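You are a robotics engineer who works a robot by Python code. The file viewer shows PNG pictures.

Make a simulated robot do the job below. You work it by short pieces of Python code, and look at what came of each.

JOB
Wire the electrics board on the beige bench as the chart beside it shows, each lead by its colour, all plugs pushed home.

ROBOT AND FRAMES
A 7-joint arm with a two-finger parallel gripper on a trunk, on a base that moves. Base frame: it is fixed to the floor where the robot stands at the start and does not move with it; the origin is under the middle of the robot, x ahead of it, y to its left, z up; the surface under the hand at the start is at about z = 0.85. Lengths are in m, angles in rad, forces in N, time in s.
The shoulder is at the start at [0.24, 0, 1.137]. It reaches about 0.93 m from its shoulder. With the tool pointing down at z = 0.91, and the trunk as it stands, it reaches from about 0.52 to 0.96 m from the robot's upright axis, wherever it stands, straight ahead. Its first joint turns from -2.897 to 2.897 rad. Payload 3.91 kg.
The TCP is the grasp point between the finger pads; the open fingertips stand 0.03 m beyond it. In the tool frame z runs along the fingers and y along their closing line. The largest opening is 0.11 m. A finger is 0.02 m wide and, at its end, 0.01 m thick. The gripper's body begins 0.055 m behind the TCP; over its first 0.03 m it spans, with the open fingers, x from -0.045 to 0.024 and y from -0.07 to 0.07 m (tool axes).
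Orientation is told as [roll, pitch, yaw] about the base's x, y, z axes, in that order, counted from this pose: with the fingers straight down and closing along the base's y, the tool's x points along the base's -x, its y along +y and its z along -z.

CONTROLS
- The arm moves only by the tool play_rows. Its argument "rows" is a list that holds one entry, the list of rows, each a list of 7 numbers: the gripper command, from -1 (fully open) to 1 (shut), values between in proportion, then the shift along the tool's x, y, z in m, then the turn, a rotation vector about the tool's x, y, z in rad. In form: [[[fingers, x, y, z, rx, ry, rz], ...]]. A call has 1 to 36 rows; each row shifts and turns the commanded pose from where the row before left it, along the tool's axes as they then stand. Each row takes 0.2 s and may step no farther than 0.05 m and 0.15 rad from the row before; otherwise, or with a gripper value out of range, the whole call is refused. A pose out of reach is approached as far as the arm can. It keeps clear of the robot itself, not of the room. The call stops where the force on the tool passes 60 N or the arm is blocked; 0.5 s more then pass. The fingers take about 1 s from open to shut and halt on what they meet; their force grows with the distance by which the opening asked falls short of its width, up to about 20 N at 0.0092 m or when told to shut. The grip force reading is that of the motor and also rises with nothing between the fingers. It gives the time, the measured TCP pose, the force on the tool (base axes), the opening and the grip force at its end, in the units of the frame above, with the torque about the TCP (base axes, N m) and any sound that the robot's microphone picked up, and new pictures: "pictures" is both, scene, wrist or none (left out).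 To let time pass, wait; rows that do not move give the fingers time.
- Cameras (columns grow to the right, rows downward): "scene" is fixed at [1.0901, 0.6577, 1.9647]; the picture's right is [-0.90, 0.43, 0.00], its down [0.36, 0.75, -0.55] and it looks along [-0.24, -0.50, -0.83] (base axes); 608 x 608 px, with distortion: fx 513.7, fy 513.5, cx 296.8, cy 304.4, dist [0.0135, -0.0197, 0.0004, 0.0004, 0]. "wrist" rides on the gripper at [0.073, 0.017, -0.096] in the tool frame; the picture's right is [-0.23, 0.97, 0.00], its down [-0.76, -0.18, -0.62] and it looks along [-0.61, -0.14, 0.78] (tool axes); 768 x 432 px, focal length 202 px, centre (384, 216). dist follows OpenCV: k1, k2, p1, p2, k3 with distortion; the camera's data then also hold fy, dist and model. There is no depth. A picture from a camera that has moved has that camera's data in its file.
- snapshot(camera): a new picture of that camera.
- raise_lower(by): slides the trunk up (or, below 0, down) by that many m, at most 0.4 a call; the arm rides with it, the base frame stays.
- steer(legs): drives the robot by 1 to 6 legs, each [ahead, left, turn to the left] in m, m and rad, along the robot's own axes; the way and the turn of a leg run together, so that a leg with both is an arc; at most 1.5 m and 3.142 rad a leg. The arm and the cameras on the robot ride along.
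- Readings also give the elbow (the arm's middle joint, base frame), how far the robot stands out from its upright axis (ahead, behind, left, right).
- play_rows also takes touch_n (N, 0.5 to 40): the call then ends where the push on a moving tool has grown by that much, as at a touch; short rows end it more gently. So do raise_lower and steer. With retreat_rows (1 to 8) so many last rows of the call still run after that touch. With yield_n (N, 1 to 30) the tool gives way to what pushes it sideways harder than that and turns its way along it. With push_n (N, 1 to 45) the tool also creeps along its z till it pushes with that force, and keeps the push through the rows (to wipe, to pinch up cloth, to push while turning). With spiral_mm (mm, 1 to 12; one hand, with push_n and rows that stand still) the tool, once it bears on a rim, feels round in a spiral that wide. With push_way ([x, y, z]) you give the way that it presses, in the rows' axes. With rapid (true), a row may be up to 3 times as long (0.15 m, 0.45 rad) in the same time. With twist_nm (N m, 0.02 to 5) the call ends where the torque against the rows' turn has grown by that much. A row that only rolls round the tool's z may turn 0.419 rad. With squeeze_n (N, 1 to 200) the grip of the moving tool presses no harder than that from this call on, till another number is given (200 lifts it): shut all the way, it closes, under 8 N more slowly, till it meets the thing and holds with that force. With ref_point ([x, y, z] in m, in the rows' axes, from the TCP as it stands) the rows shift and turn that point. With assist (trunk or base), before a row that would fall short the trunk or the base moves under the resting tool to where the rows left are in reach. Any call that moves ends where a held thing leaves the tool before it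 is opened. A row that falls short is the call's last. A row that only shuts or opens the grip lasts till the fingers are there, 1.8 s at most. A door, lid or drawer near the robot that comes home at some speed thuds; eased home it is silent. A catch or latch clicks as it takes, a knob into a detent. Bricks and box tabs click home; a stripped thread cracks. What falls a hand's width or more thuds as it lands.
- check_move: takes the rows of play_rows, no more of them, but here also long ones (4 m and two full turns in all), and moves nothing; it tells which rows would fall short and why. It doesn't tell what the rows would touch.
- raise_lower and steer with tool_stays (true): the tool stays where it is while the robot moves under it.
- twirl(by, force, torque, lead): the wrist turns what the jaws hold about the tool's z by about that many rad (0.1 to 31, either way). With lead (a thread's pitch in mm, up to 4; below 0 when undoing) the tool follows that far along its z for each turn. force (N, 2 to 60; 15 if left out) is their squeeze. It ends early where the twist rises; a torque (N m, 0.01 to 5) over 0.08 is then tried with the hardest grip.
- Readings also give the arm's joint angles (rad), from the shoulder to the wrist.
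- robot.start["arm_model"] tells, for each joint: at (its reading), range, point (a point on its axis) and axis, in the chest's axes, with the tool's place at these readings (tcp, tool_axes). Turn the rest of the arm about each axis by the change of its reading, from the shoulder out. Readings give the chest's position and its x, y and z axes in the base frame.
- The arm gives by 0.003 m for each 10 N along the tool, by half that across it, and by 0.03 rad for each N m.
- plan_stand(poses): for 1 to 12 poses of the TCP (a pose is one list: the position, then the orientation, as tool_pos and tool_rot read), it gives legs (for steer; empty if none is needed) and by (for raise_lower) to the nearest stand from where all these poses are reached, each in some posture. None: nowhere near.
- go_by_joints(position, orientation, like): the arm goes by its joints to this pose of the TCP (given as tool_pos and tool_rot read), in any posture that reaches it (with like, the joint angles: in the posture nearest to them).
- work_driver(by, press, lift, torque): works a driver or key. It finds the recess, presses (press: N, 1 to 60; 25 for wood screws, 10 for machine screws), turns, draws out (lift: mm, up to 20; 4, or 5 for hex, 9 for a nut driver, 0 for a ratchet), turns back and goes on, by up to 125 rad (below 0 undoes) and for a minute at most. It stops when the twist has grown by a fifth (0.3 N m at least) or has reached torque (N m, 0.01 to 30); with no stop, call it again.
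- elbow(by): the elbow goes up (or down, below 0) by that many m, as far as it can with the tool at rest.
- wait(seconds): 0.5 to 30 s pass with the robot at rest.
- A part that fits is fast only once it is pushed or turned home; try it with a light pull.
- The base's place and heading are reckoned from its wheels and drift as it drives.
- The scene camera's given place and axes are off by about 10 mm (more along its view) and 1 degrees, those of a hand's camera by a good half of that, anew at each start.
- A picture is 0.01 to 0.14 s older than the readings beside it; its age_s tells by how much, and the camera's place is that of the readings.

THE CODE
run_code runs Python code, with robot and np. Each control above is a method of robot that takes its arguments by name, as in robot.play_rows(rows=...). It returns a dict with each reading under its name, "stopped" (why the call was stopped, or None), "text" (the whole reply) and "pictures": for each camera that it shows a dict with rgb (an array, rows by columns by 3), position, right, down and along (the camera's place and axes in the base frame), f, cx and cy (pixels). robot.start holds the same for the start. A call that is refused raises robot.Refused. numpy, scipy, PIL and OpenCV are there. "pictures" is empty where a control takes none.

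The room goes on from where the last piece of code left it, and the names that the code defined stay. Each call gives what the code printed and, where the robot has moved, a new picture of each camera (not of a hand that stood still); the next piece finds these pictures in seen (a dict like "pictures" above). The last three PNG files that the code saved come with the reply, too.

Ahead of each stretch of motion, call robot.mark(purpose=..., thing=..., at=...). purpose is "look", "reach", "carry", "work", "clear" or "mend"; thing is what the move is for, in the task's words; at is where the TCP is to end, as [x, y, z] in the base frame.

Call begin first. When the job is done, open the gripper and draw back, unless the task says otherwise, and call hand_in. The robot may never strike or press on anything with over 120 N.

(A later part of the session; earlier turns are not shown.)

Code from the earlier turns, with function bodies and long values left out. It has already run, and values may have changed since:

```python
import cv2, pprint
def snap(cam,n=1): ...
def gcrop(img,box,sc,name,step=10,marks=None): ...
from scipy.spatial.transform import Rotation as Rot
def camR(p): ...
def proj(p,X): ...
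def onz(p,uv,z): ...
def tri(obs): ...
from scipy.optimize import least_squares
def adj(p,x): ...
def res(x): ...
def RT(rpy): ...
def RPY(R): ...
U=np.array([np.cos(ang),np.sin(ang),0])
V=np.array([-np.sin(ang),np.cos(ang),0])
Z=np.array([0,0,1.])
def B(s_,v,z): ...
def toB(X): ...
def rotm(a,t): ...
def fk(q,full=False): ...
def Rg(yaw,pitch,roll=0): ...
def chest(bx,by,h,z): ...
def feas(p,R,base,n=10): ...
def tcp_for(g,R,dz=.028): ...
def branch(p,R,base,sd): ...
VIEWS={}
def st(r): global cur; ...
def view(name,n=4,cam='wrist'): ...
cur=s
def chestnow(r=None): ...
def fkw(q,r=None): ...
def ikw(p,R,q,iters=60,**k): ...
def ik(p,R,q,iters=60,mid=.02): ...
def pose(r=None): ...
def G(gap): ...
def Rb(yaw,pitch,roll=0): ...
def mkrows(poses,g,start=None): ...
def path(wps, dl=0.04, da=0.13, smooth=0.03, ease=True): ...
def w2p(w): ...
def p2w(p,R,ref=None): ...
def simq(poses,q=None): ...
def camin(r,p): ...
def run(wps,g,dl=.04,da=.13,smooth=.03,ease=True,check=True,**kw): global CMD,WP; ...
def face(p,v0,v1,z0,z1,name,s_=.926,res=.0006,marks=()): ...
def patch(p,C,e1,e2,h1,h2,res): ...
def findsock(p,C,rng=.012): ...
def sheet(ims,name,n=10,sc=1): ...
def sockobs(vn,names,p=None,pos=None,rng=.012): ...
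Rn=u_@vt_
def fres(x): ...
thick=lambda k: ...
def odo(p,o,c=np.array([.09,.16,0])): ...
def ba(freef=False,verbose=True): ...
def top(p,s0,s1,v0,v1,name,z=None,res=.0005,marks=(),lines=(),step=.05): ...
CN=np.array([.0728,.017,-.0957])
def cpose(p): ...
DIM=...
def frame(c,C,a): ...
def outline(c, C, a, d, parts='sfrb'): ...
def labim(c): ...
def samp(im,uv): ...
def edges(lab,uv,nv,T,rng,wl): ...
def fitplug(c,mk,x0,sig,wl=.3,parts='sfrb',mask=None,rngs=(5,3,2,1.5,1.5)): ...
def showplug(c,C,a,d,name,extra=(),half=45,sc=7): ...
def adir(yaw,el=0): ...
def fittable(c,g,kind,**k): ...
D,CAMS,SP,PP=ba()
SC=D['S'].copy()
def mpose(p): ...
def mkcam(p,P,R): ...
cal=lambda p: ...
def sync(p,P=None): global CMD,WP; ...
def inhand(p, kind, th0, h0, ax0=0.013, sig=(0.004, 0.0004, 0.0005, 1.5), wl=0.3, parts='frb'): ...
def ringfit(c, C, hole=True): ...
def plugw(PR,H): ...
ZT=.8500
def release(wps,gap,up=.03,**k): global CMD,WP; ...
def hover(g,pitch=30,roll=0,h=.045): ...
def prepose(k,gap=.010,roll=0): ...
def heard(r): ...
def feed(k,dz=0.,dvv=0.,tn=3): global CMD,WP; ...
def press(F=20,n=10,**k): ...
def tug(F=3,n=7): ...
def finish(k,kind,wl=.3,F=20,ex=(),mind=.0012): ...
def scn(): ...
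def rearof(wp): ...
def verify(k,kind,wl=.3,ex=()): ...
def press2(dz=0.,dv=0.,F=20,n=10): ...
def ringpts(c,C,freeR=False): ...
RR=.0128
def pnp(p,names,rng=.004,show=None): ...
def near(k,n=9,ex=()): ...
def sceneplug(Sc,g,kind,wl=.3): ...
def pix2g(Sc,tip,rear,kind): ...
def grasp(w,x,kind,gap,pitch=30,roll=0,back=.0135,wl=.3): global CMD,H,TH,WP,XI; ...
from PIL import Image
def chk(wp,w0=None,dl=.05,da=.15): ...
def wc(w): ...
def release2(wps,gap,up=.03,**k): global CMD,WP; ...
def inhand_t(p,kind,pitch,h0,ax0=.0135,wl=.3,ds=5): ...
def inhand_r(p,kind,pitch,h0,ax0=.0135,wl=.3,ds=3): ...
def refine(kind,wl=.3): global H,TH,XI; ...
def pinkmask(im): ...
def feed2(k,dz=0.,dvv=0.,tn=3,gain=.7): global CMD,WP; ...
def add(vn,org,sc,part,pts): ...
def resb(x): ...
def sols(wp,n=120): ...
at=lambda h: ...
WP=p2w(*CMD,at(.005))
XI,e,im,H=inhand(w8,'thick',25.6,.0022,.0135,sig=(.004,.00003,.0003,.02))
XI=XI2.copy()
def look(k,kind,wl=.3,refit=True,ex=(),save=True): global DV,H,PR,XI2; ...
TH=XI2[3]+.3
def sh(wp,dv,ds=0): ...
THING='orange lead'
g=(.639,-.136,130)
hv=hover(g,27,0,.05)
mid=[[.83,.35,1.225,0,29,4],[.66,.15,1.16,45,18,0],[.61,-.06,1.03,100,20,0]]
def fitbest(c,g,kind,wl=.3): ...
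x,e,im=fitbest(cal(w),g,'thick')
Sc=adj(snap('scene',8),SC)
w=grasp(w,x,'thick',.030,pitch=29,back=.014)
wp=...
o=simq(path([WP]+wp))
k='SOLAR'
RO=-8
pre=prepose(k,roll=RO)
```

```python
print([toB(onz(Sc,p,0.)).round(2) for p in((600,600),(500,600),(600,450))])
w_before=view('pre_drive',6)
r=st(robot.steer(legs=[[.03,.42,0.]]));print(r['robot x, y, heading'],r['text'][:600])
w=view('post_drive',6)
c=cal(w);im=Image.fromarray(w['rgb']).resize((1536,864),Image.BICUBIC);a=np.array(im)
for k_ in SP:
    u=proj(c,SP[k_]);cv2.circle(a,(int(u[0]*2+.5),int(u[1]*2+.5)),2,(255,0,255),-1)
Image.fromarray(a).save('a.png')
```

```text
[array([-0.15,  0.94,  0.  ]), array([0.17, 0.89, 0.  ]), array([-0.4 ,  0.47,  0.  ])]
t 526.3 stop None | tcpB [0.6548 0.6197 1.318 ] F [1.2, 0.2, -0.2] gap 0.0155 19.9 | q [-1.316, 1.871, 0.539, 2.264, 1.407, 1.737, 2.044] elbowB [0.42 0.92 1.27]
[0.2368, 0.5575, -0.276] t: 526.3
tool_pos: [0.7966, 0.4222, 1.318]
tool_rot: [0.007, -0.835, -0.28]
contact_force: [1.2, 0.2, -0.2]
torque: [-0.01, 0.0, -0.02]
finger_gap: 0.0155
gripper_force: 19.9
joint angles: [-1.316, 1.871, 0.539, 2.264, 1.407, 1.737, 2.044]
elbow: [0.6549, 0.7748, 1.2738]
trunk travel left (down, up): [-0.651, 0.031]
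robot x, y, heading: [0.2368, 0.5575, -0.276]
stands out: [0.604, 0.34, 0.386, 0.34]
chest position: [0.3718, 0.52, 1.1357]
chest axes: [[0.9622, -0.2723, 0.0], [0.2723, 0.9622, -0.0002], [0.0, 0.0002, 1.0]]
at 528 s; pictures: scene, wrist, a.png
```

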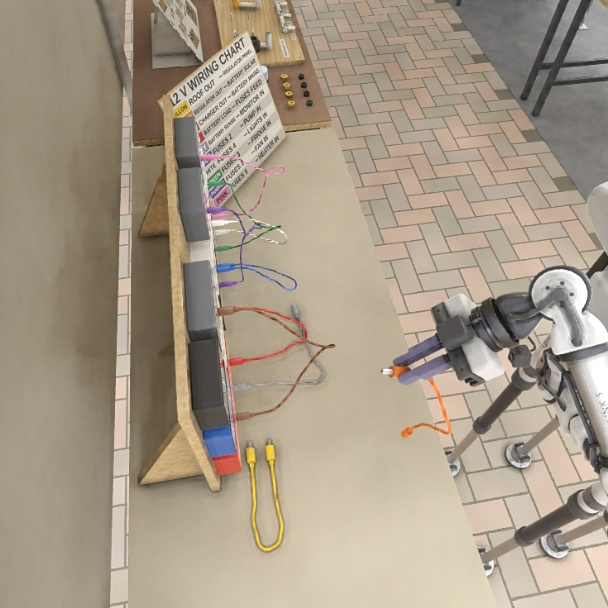

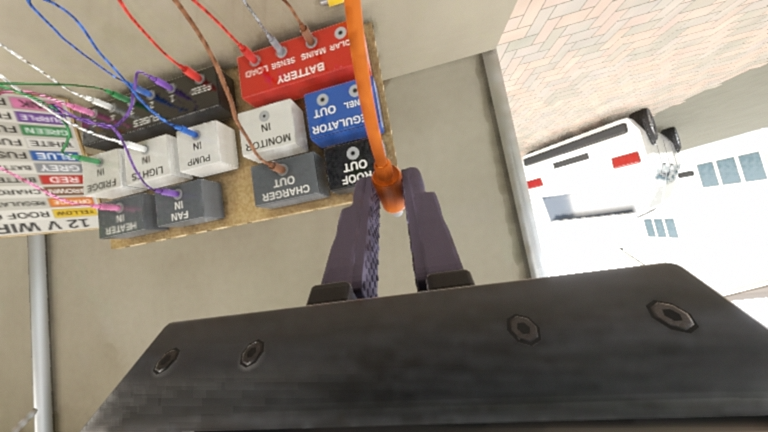

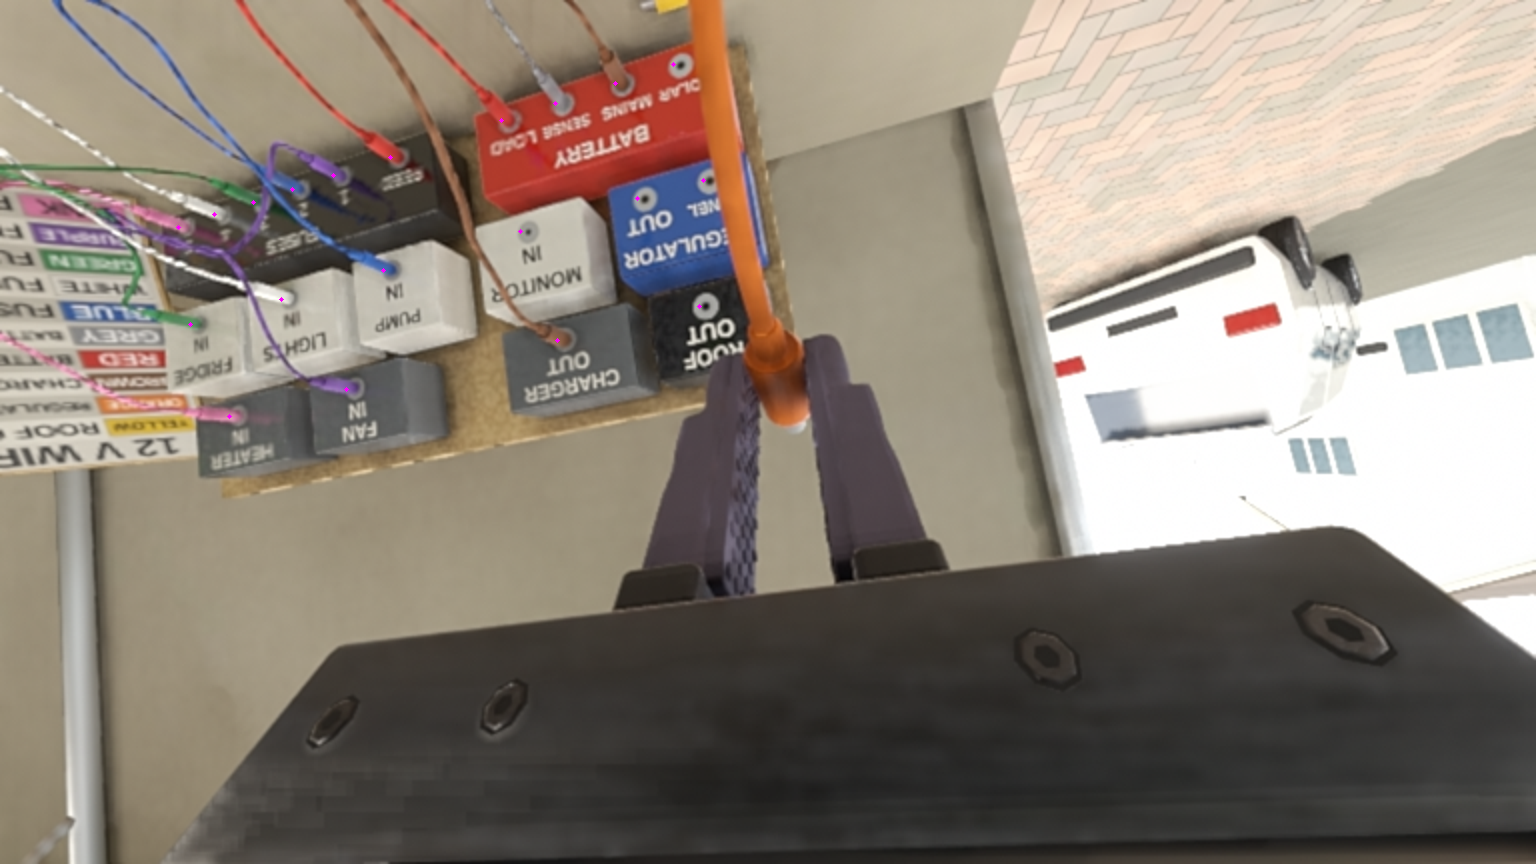

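```python
ODO=[np.zeros(3),np.eye(3)]
def pose(r=None):
    r=r or cur;return ODO[1]@np.array(r['tool_pos'])+ODO[0],ODO[1]@RT(r['tool_rot'])
def cpose(p):
    R=camR(p)@Rn.T;return ODO[1]@(p['position']-R@CN)+ODO[0],ODO[1]@R
def chestnow(r=None):
    r=r or cur;h=r['robot x, y, heading'][2];return ODO[1]@np.array(r['chest position'])+ODO[0],ODO[1]@rotm(Z,h)
PIV=B(.65,.6,0)
def setodo(x):
    R=rotm(Z,x[2]);ODO[1]=R;ODO[0]=PIV-R@PIV+x[0]*U+x[1]*V
pts={'SOLAR':(681,65),'REGOUT':(645,199),'ROOF':(706,306),'MONITOR':(528,231.5)}
def res(x):
    setodo(x);c=cal(w);return np.r_[np.concatenate([(proj(c,SP[k_])-(np.array(p)-.5)/2)/.3 for k_,p in pts.items()]),x[:2]/.01,x[2]/.008]
f=least_squares(res,np.zeros(3),x_scale=.001);XO=f.x;setodo(XO);print(XO,f.fun.round(1))
def refit_odo(views,x0,names=None):
    obs=[]
    for p in views:
        setodo(x0);c=cal(p)
        for k_ in names or SP:
            uv=proj(c,SP[k_])
            if not(5<uv[0]<763 and 5<uv[1]<325 and ((SP[k_]-c['position'])@c['along'])>.03):continue
            o=ringpts(c,SP[k_])
            if o is not None and len(o[0])>20:obs.append((p,k_,o[0]))
    def res(y):
        setodo(y[:3]);out=[y[:2]/.01,[y[2]/.008],y[3:].reshape(-1,6)[:,:3].ravel()/.0007,y[3:].reshape(-1,6)[:,3:].ravel()/.0015];cs={}
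        for i,p in enumerate(views):
            P,R=mpose(p);d=y[3+6*i:9+6*i];cs[id(p)]=mkcam(p,P+d[:3],Rot.from_rotvec(d[3:]).as_matrix()@R)
        for p,k_,uv in obs:
            cc=cs[id(p)];d=np.c_[(uv-[cc['cx'],cc['cy']])/cc['f'],np.ones(len(uv))]@camR(cc).T;o=cc['position']
            C=SP[k_]+U*.0003;X=o+d*(((C-o)@U)/(d@U))[:,None];out.append((np.linalg.norm(X-C,axis=1)-RR)/(.0005*(np.linalg.norm(C-o)/.15)**1.3))
        return np.concatenate(out)
    f=least_squares(res,np.r_[x0,np.zeros(6*len(views))],x_scale=.001,loss='cauchy',f_scale=1.5);setodo(f.x[:3]);print('odo mm,mrad',(f.x[:3]*1000).round(1),[k_ for _,k_,_ in obs]);return f.x[:3]
XO=refit_odo([w],XO);sync(w);print(WP)
Sc=adj(snap('scene',4),SC);gcrop(Sc['rgb'],(360,340,480,460),8,'a.png',10,marks=[proj(Sc,plugw(mpose(w),H)[2])])
```

```text
[-0.003  -0.0069  0.0016] [-0.7 -0.3  0.1 -0.1  0.6  0.6 -0.1  0.3 -0.3 -0.7  0.2]
odo mm,mrad [-1.7 -4.8 -0.9] ['SOLAR', 'MAINS', 'SENSE', 'F4', 'PANEL', 'REGOUT', 'MONITOR', 'LIGHTS', 'FRIDGE', 'ROOF', 'CHARGER']
[ 0.6745  0.6149  1.2992 -0.3204 47.8311  0.2277]
at 528 s; pictures: a.png
```

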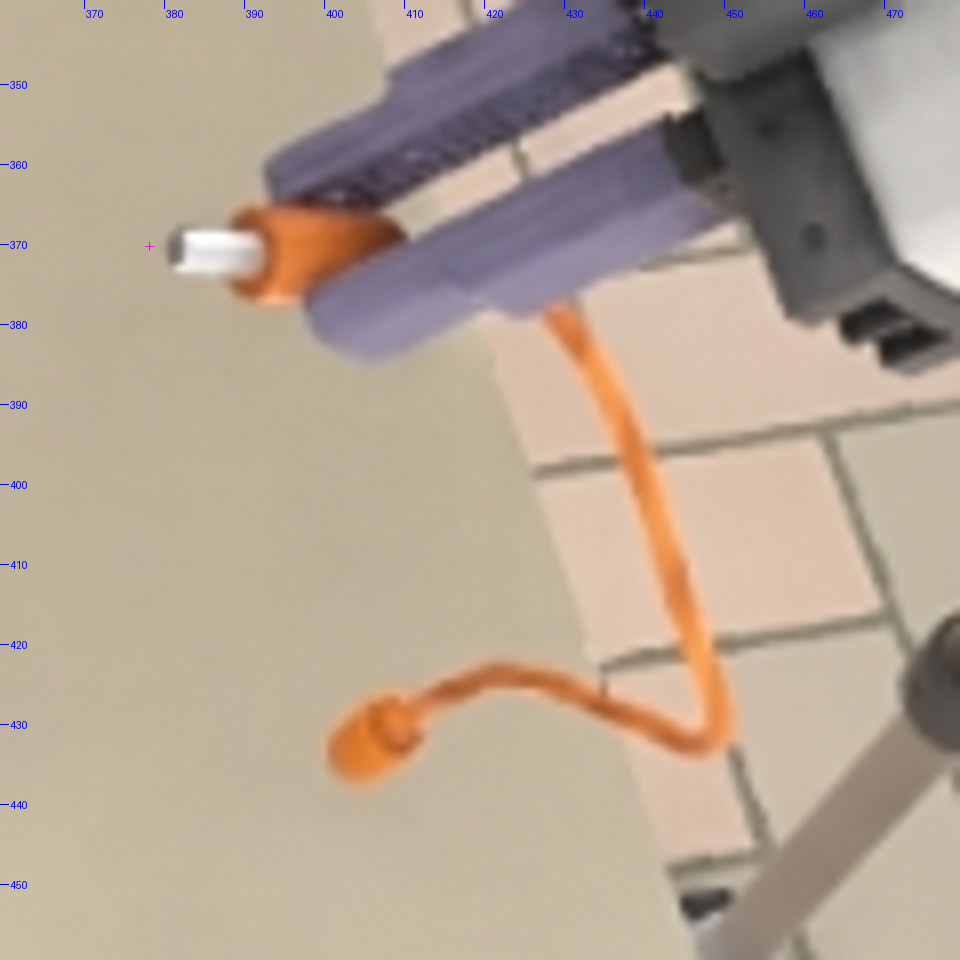

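```python
pre=prepose(k,roll=RO)
wp=[[.76,.75,1.28,8,45,0],[.785,.77,1.21,8,40,0],[.795,.70,1.09,6,33,-3],[.805,.60,.97,2,TH,-8],[.825,.555,.918,0,TH,RO],[.855,pre[1],pre[2],0,TH,RO]]
o=simq(path([WP]+wp+[pre]));print(o[:,7].max(),o[:,6].max(),o[:,3].max())
robot.mark(purpose='carry',thing=THING,at=list(w2p(pre)[0]))
r=run(wp,1,dl=.028,da=.13,smooth=.025)
w2=view('sol_a',6);XO=refit_odo([w2],XO,names=['SOLAR','MAINS','LOAD','FEED']);sync(w2)
w=look(k,'thick',ex=('SENSE',));Sc=adj(snap('scene',2),SC);top(Sc,.45,.95,.2,1.0,'b.png',res=.0007)
```

```text
6.286384061230215e-13 2.3586997357249158 2.246031908827967
t 533.2 stop None | tcpB [0.8434 0.552  0.9348] F [0.2, -0.3, -0.8] gap 0.0155 19.6 | q [-0.984, 1.381, 1.529, 2.073, 2.101, 1.351, 2.004] elbowB [0.55 0.88 1.07]
err mm [-0.  -0.8  3.1] mrad [2. 3. 4.]
odo mm,mrad [-3.  -5.4 -0. ] ['SOLAR', 'LOAD', 'FEED']
pnp d mm [ 0.  -0.1 -0.1] mrad [-0.4  0.1  0.2] {'SOLAR': (36, 0.2), 'LOAD': (44, 0.1), 'FEED': (29, 0.1)}
inhand change [-0.5 -0.   0.2 -6.7] 0.62 | tip-socket mm [-46.1  -0.3   5.3] shoulder [-62.   -0.6   3.5] axis [0.9937 0.0202 0.11  ]
at 533 s; pictures: scene, wrist, a.png, b.png
```

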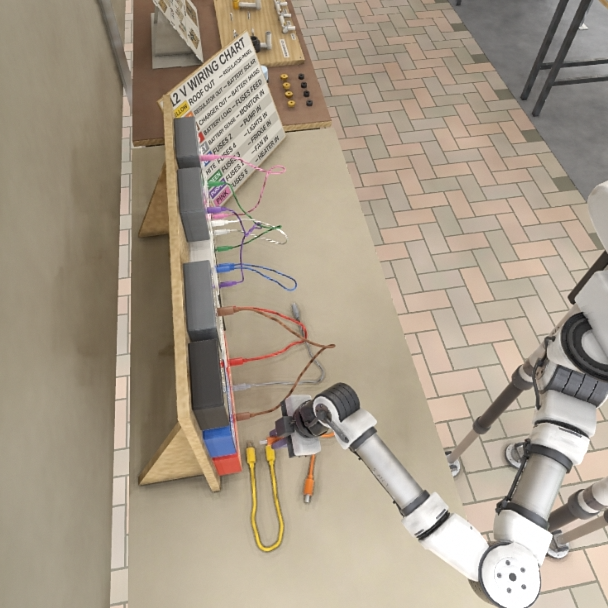

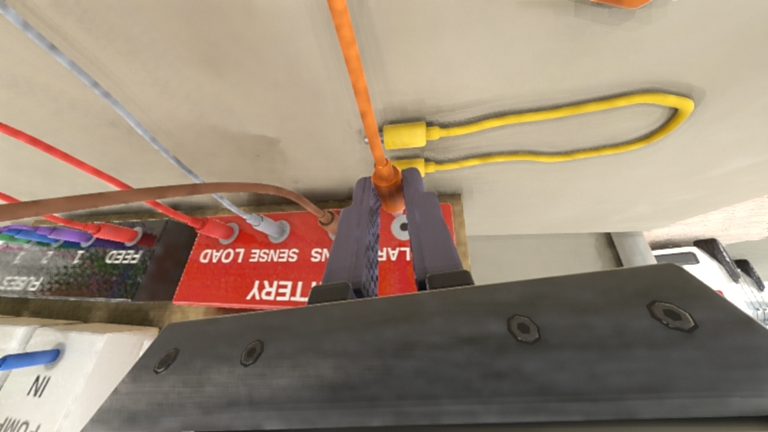

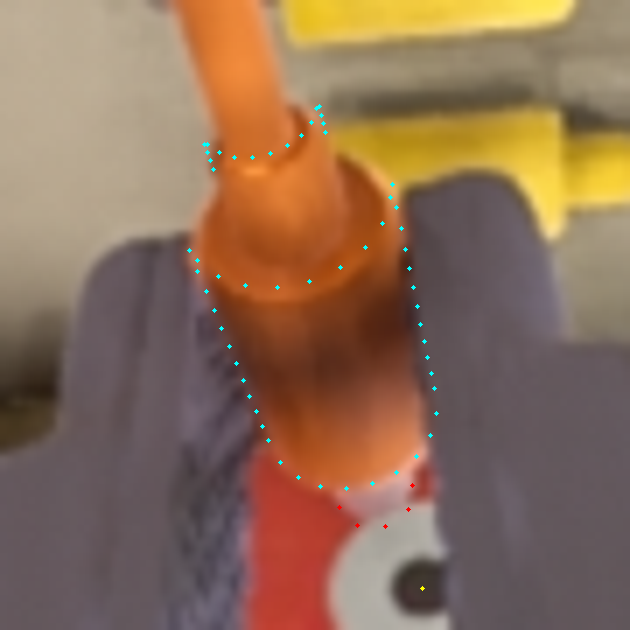

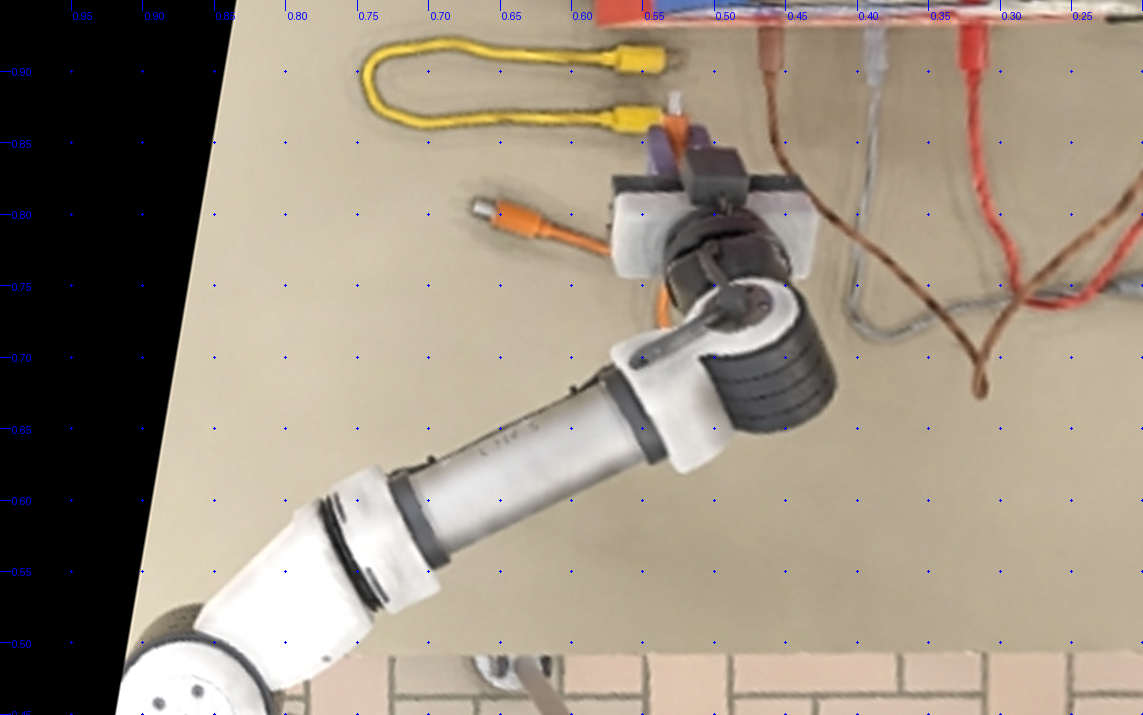

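```python
ims=[]
for p_ in(23.0,24.2):
    X_,e,im,H_=inhand(w,'thick',p_,XI[1],XI[0],sig=(.004,.00003,.0008,.02),parts='sf');print(X_,e);ims.append(im)
sheet(ims,'a.png')
```

```text
[ 0.0139  0.002  -0.     22.9997] 0.6088090580393231
[ 0.0142  0.002   0.0001 24.1997] 0.6190769855095148
at 533 s; pictures: a.png
```

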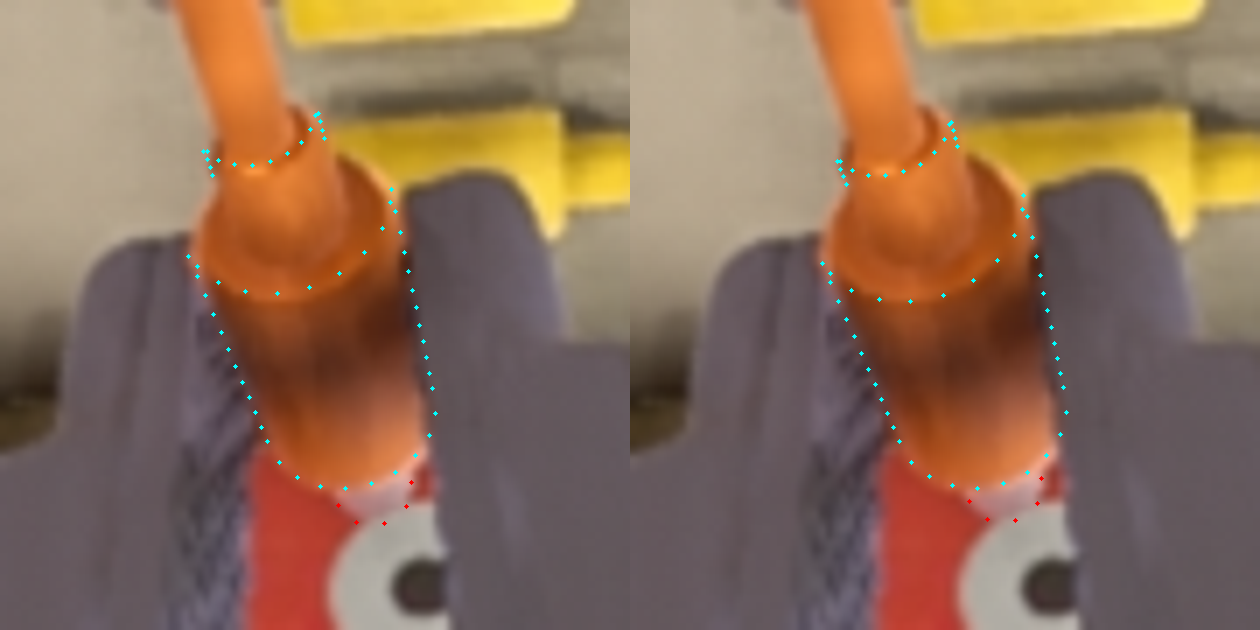

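```python
XI,e,im,H=inhand(w,'thick',24.0,XI[1],XI[0],sig=(.004,.00003,.0008,.02),parts='sf');TH=24.0;pre=prepose(k,roll=RO)
r=run([pre],1,dl=.012,da=.03,smooth=0,touch_n=5)
w=look(k,'thick',refit=False,ex=('SENSE',))
```

```text
t 535.1 stop None | tcpB [0.879  0.552  0.9318] F [0.5, -0.3, -0.7] gap 0.0155 20.0 | q [-0.909, 1.4, 1.504, 1.902, 1.993, 1.339, 2.115] elbowB [0.57 0.86 1.08]
err mm [-2.1 -1.1 -0.9] mrad [-4. -7. -6.]
pnp d mm [0.3 0.2 0.5] mrad [-0.6 -0.2  0.4] {'SOLAR': (33, 0.2), 'MAINS': (37, 0.2), 'LOAD': (44, 0.1), 'FEED': (29, 0.1)}
inhand change [-0.2 -0.  -0.  -1.7] 0.62 | tip-socket mm [-11.2  -0.9  -0.6] shoulder [-27.2  -0.8  -0.7] axis [ 1.     -0.0042  0.0068]
at 535 s; pictures: scene, wrist, a.png
```

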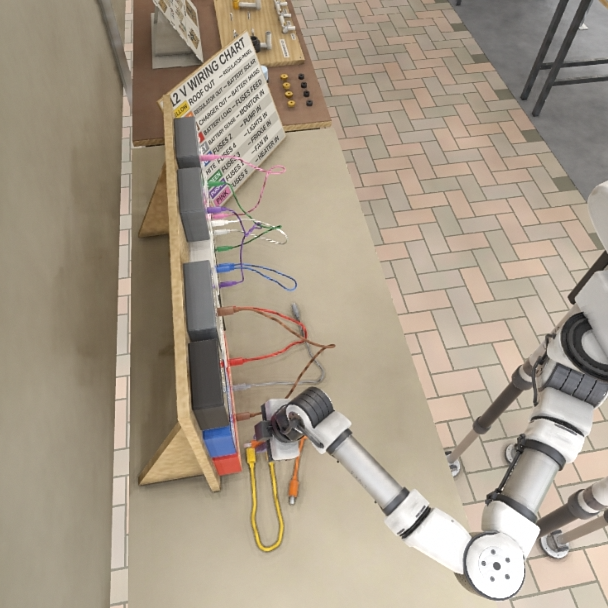

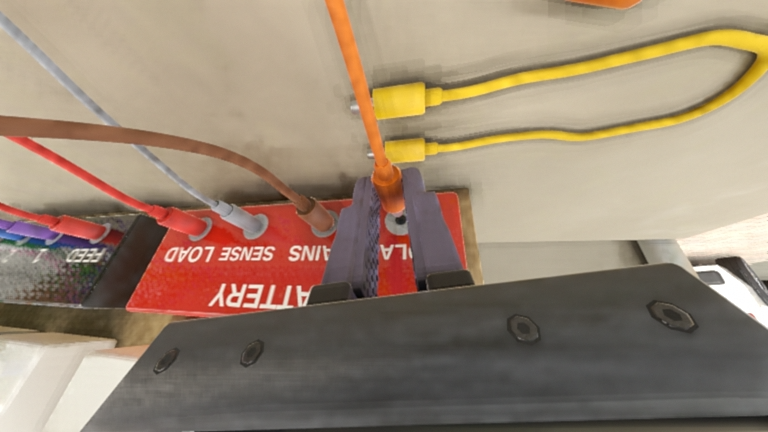

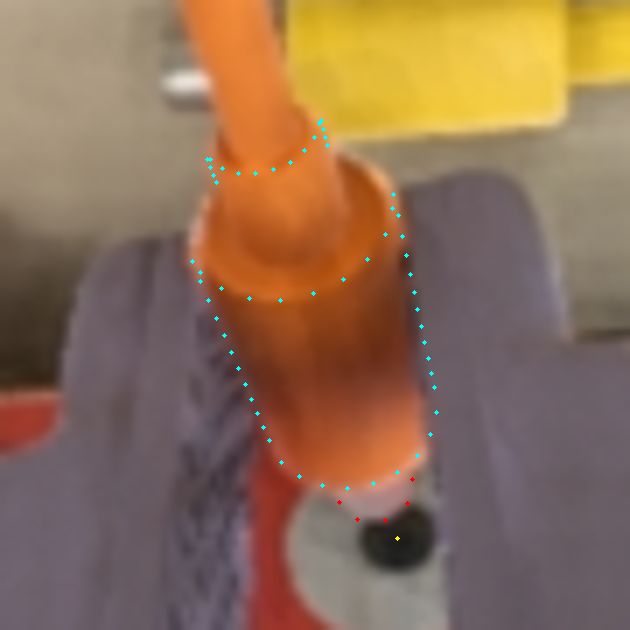

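```python
XI2=XI.copy()
r=feed2(k,dz=.0002,dvv=.0001)
ok=finish(k,'thick',mind=.002,ex=('SENSE',))
Sc=adj(snap('scene',6),SC);top(Sc,.70,.95,.45,.80,'b.png',res=.0003,step=.02)
```

```text
t 537.7 stop stopped in row 9: the force on the tool changed by as much as was asked; the commanded pose now lies on the row's line, as far along as the tool got | tcpB [0.89   0.5538 0.9319] F [-0.8, -0.5, 0.1] gap 0.0155 20.5 | q [-0.89, 1.405, 1.501, 1.859, 1.977, 1.333, 2.138] elbowB [0.58 0.85 1.08]
pnp d mm [ 0.7 -0.   0.8] mrad [-0.3 -0.2  0.6] {'SOLAR': (33, 0.3), 'MAINS': (50, 0.2), 'LOAD': (45, 0.2), 'FEED': (17, 0.2)}
inhand change [-0.1 -0.  -0.  -2. ] 0.65 | tip-socket mm [-0.7  0.4  0.3] shoulder [-16.7   0.3  -0.3] axis [0.9994 0.0013 0.0337]
NOT IN
at 538 s; pictures: scene, wrist, a.png, b.png
```

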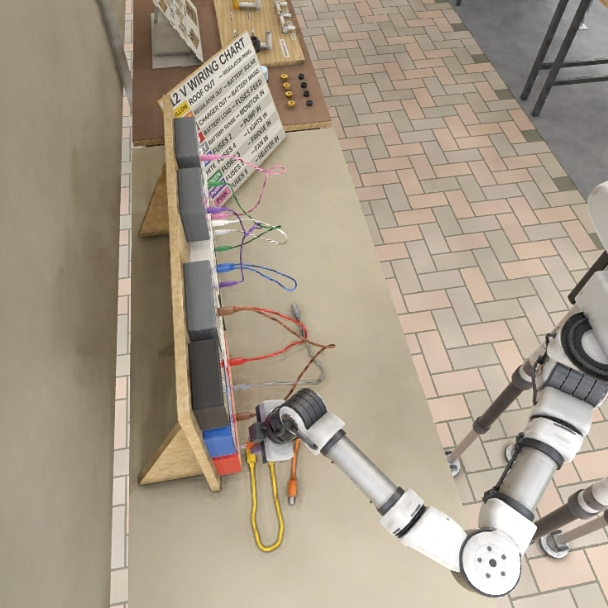

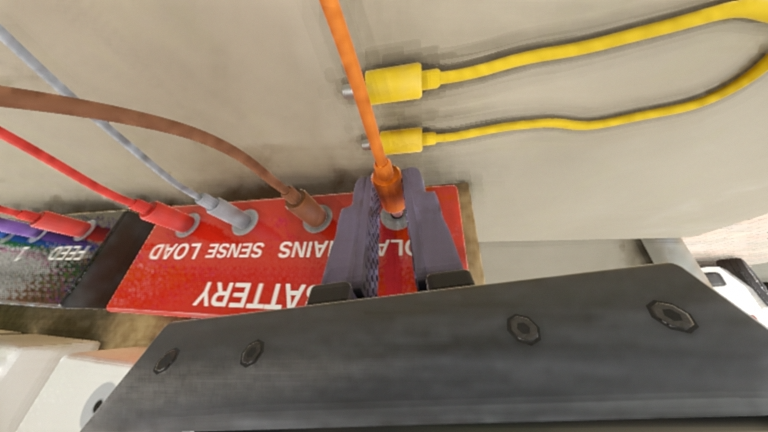

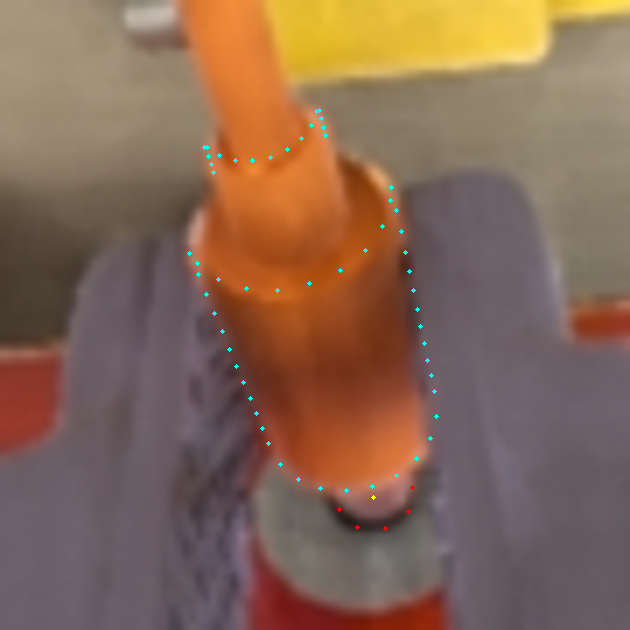

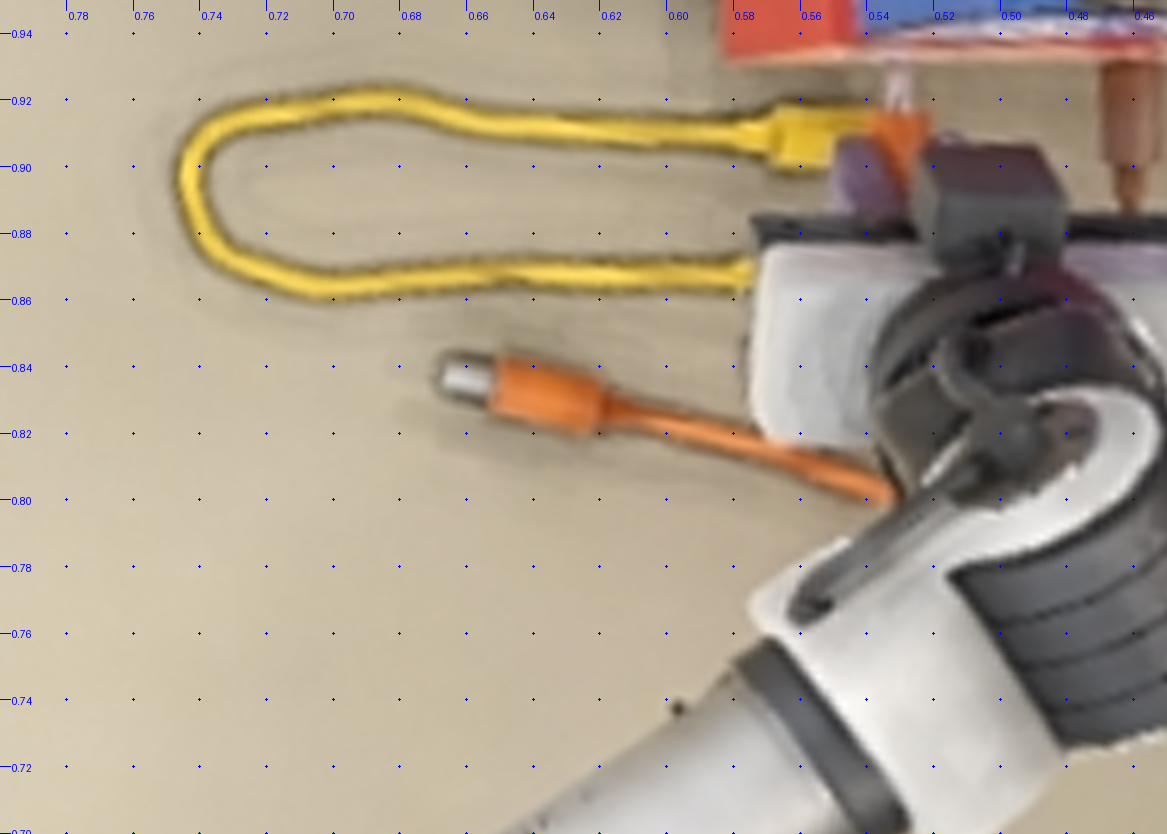

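```python
W_=WP.copy();a=W_+[-.0008,-.0002,.0011,0,0,0];b=a+[.018,0,0,0,0,0]
ps=path([W_,a],.002,.1,0,False)+path([a,b],.001,.1,0,False)
r=st(robot.play_rows(rows=[mkrows(ps,1)],touch_n=3))
ok=finish(k,'thick',mind=.002,ex=('SENSE',))
```

```text
t 540.0 stop stopped in row 9: the force on the tool changed by as much as was asked; the commanded pose now lies on the row's line, as far along as the tool got | tcpB [0.8941 0.5526 0.9336] F [-1.1, 0.1, 0.1] gap 0.0155 19.8 | q [-0.881, 1.41, 1.497, 1.841, 1.972, 1.332, 2.145] elbowB [0.57 0.85 1.09]
pnp d mm [-0.1 -0.1  0.2] mrad [-0.5 -0.1  0.5] {'SOLAR': (23, 0.3), 'MAINS': (48, 0.2), 'LOAD': (42, 0.1), 'FEED': (24, 0.1)}
inhand change [ 0.3 -0.  -0.  -1.2] 0.59 | tip-socket mm [3.8 0.2 1.2] shoulder [-12.2   0.2   0.9] axis [0.9998 0.     0.0192]
t 542.1 stop None | tcpB [0.9073 0.5535 0.9336] F [-15.3, 4.9, 0.1] gap 0.0155 20.0 | q [-0.85, 1.417, 1.492, 1.777, 1.944, 1.328, 2.178] elbowB [0.59 0.85 1.09]
  press: F [-16.1   0.6   0.1] heard snap []
pnp d mm [-0.3 -0.1  0. ] mrad [ 0.5 -0.   0.2] {'MAINS': (48, 0.2), 'LOAD': (43, 0.2), 'FEED': (25, 0.1)}
inhand change [-1.  -0.  -0.1 -1.5] 0.52 | tip-socket mm [15.1 -0.1  0.7] shoulder [-0.9 -0.1  0.6] axis [ 1.     -0.0003  0.0061]
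t 543.9 stop None | tcpB [0.9052 0.5534 0.9325] F [4.8, -2.6, 0.5] gap 0.0155 20.1 | q [-0.864, 1.415, 1.497, 1.803, 1.967, 1.316, 2.164] elbowB [0.58 0.85 1.08]
  pull: F [ 5.3 -1.2  0.5] heard None
pnp d mm [ 0.2 -0.6  0.4] mrad [-0.4 -0.1  0.6] {'MAINS': (49, 0.2), 'LOAD': (44, 0.2), 'FEED': (20, 0.1)}
inhand change [-0.7 -0.  -0.  -1.6] 0.54 | tip-socket mm [14.4  0.1  1.3] shoulder [-1.6  0.1  0.8] axis [0.9995 0.0004 0.0303]
SOLAR HOLDS
at 544 s; pictures: scene, wrist, a.png
```

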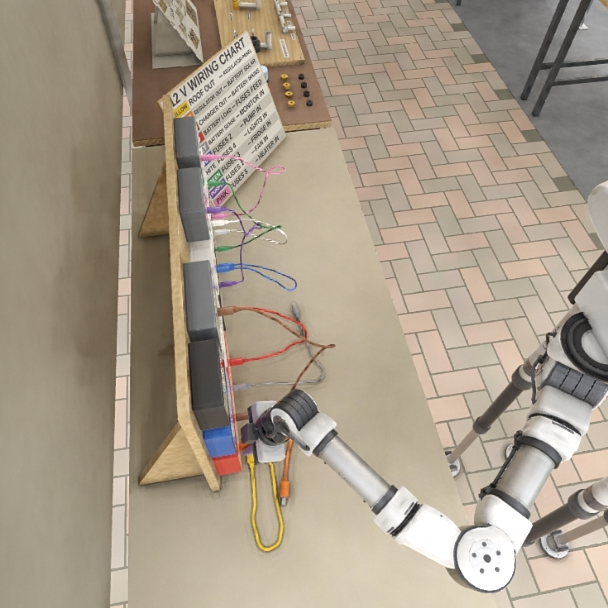

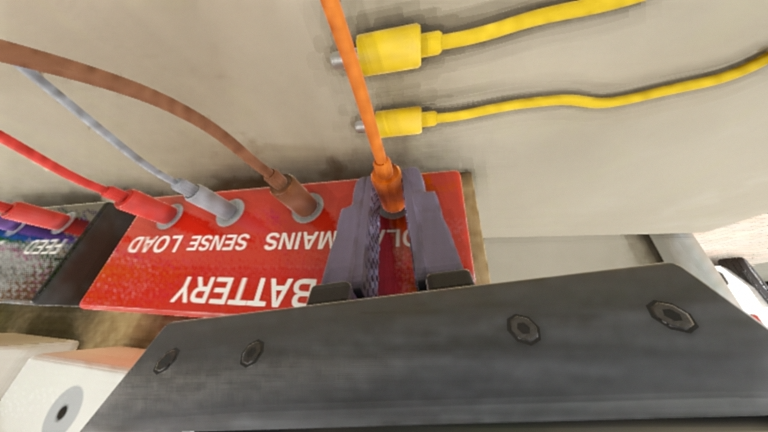

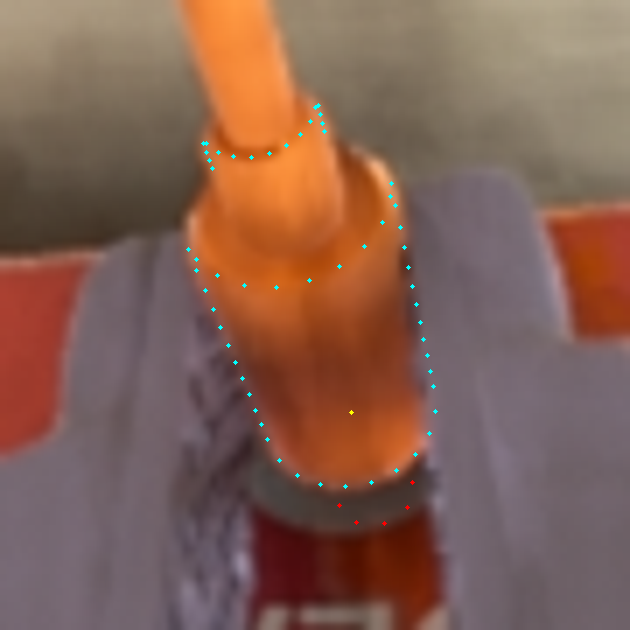

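```python
Sc=adj(snap('scene',8),SC);top(Sc,.76,.94,.50,.76,'b.png',res=.00022,step=.01,z=ZT+.008)
hv=[.838,.612,ZT+.085,78,14,0]
mid=[[.845,.575,.975,15,20,-5]]
o=simq(path([WP]+mid+[hv]));print(o[:,7].max(),o[-1].round(2))
for w_ in mid+[hv,[.838,.60,ZT+.006,78,14,0]]:
    P,R=w2p(w_);print('body max s',max(toB(P+R@np.array([x_,y_,z_]))[0] for x_,y_,z_ in[(-.045,.02,-.055),(-.045,-.02,-.055),(-.024,.06,-.055),(-.024,-.06,-.055),(.024,.06,-.055),(.024,-.06,-.055),(.1,.04,-.096),(.1,-.01,-.096)]).round(3))
```

```text
5.006222741583927e-13 [-0.81  1.68  1.6   1.77  1.65  1.69  0.83  0.    0.59  0.83  1.18]
body max s 0.861
body max s 0.897
body max s 0.897
at 544 s; pictures: b.png
```

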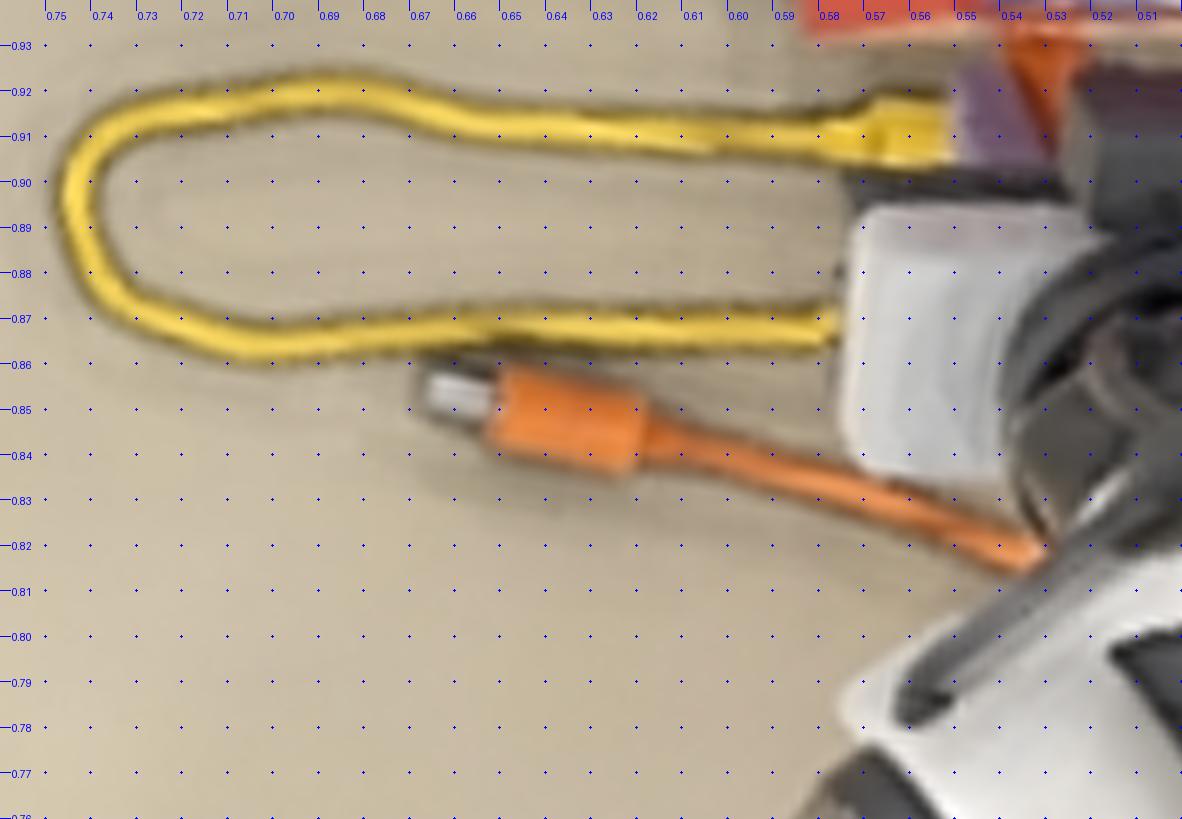

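```python
import inspect
print(WP, THING)
Sc=adj(snap('scene',8),SC)
top(Sc,0.45,1.0,0.1,0.85,'a.png',res=0.0007,step=.05,z=ZT+.008)
```

```text
[ 0.9146  0.5442  0.9077 -0.2302 24.1792 -8.2486] orange lead
at 544 s; pictures: a.png
```

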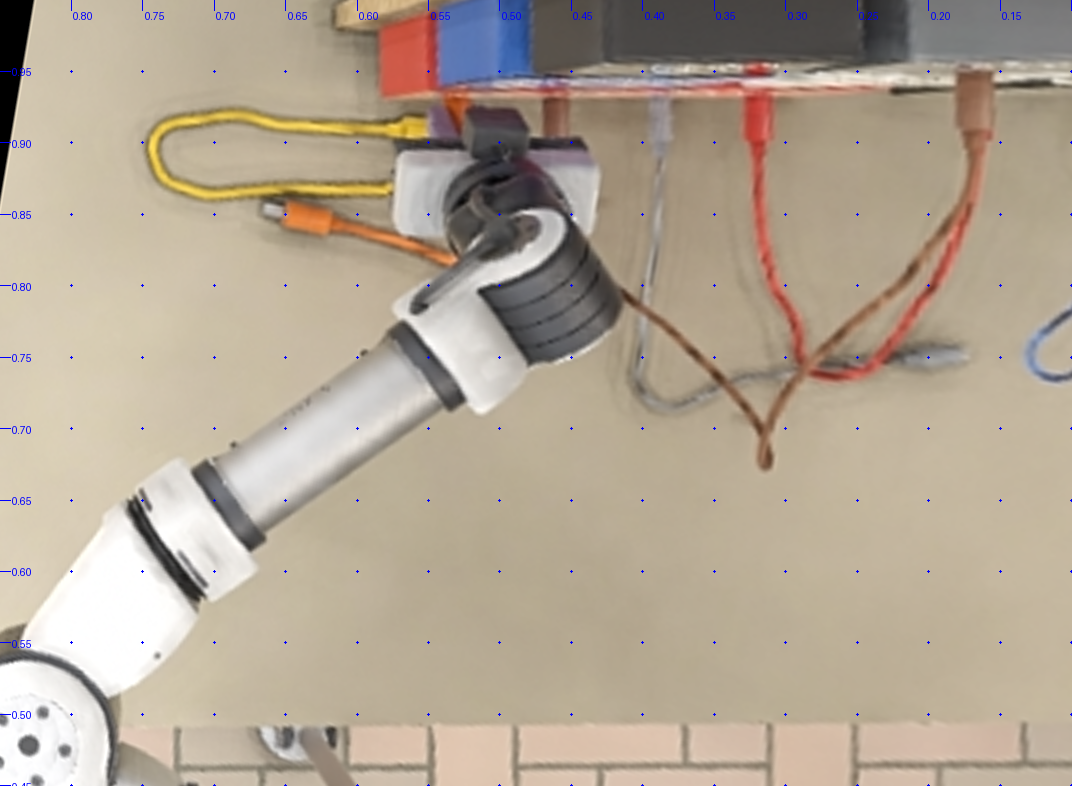

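```python
robot.mark(purpose='clear',thing=THING,at=list(w2p(hv)[0]))
r=release(mid+[hv],.021,up=.035)
w=view('oh',6);c=cal(w)
x,e,im=fitbest(c,(.851,.651,79),'thick');print(x,e)
top(c,.76,.93,.48,.72,'b.png',res=.00025,step=.02,z=ZT+.003)
sheet([im],'a.png')
```

```text
t 548.0 stop None | tcpB [0.8388 0.6119 0.9628] F [0.3, -0.6, 0.0] gap 0.0206 0.1 | q [-0.815, 1.662, 1.585, 1.772, 1.662, 1.71, 0.827] elbowB [0.59 0.84 1.17]
err mm [-0.8  1.1  0.6]
[ 0.8525  0.647  76.7484] 0.2508384445897407
at 548 s; pictures: scene, wrist, b.png, a.png
```

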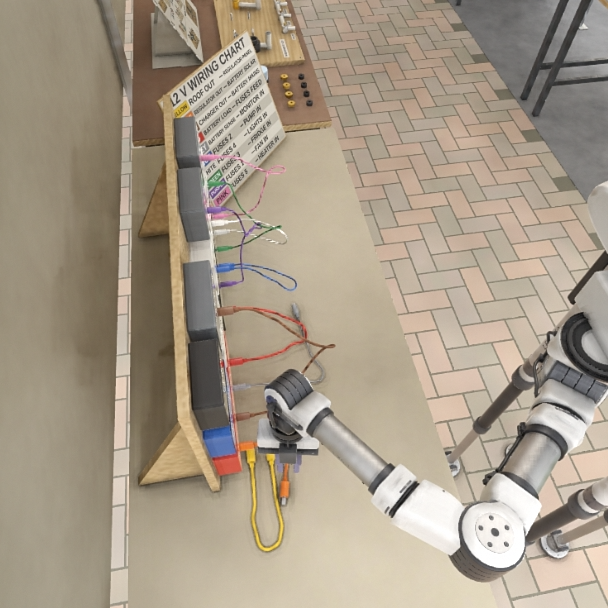

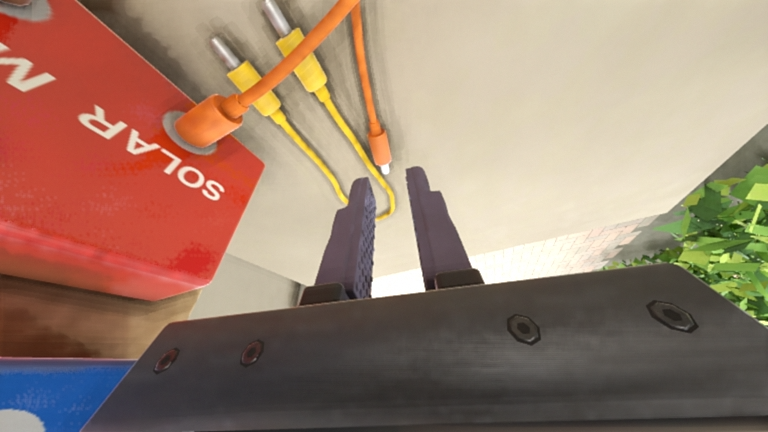

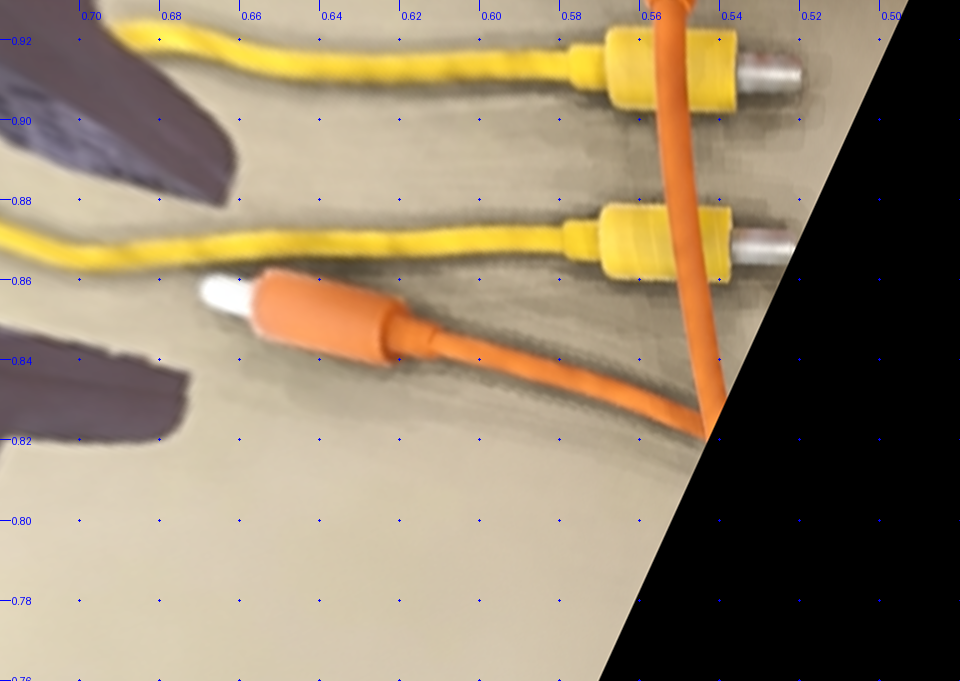

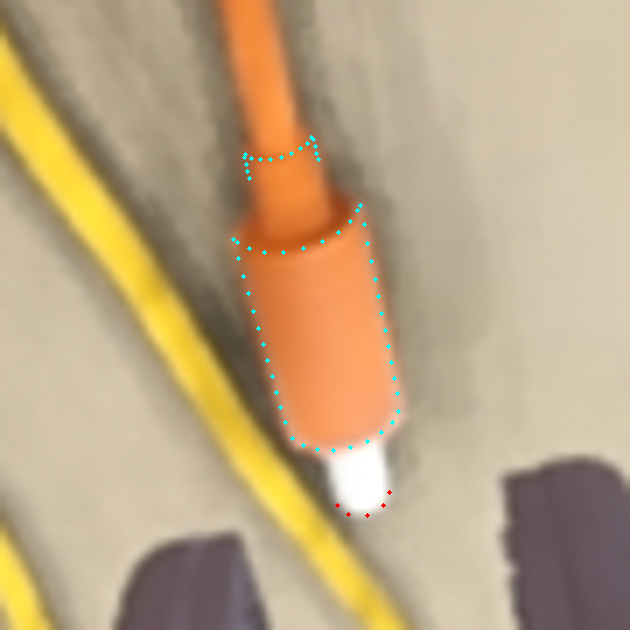

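```python
at=lambda h:[.8405,.597,ZT+h,77,14,0]
sync(w)
robot.mark(purpose='reach',thing=THING,at=list(w2p(at(.0055))[0]))
ps=path([WP,at(.035),at(.011)],.012,.05,.006,False)+path([at(.011),at(.0055)],.002,.1,0,False)
r=st(robot.play_rows(rows=[mkrows(ps,G(.0125))],touch_n=2.5))
print(p2w(*pose(),WP))
w=view('op',4);Image.fromarray(w['rgb']).save('a.png')
```

```text
t 552.2 stop None | tcpB [0.8418 0.5953 0.8823] F [0.8, 0.6, -0.2] gap 0.0127 0.1 | q [-0.766, 1.567, 1.71, 1.744, 1.775, 1.606, 0.808] elbowB [0.61 0.82 1.13]
[ 0.8402  0.5966  0.8552 76.7166 14.1523  0.3333]
at 552 s; pictures: scene, wrist, a.png
```

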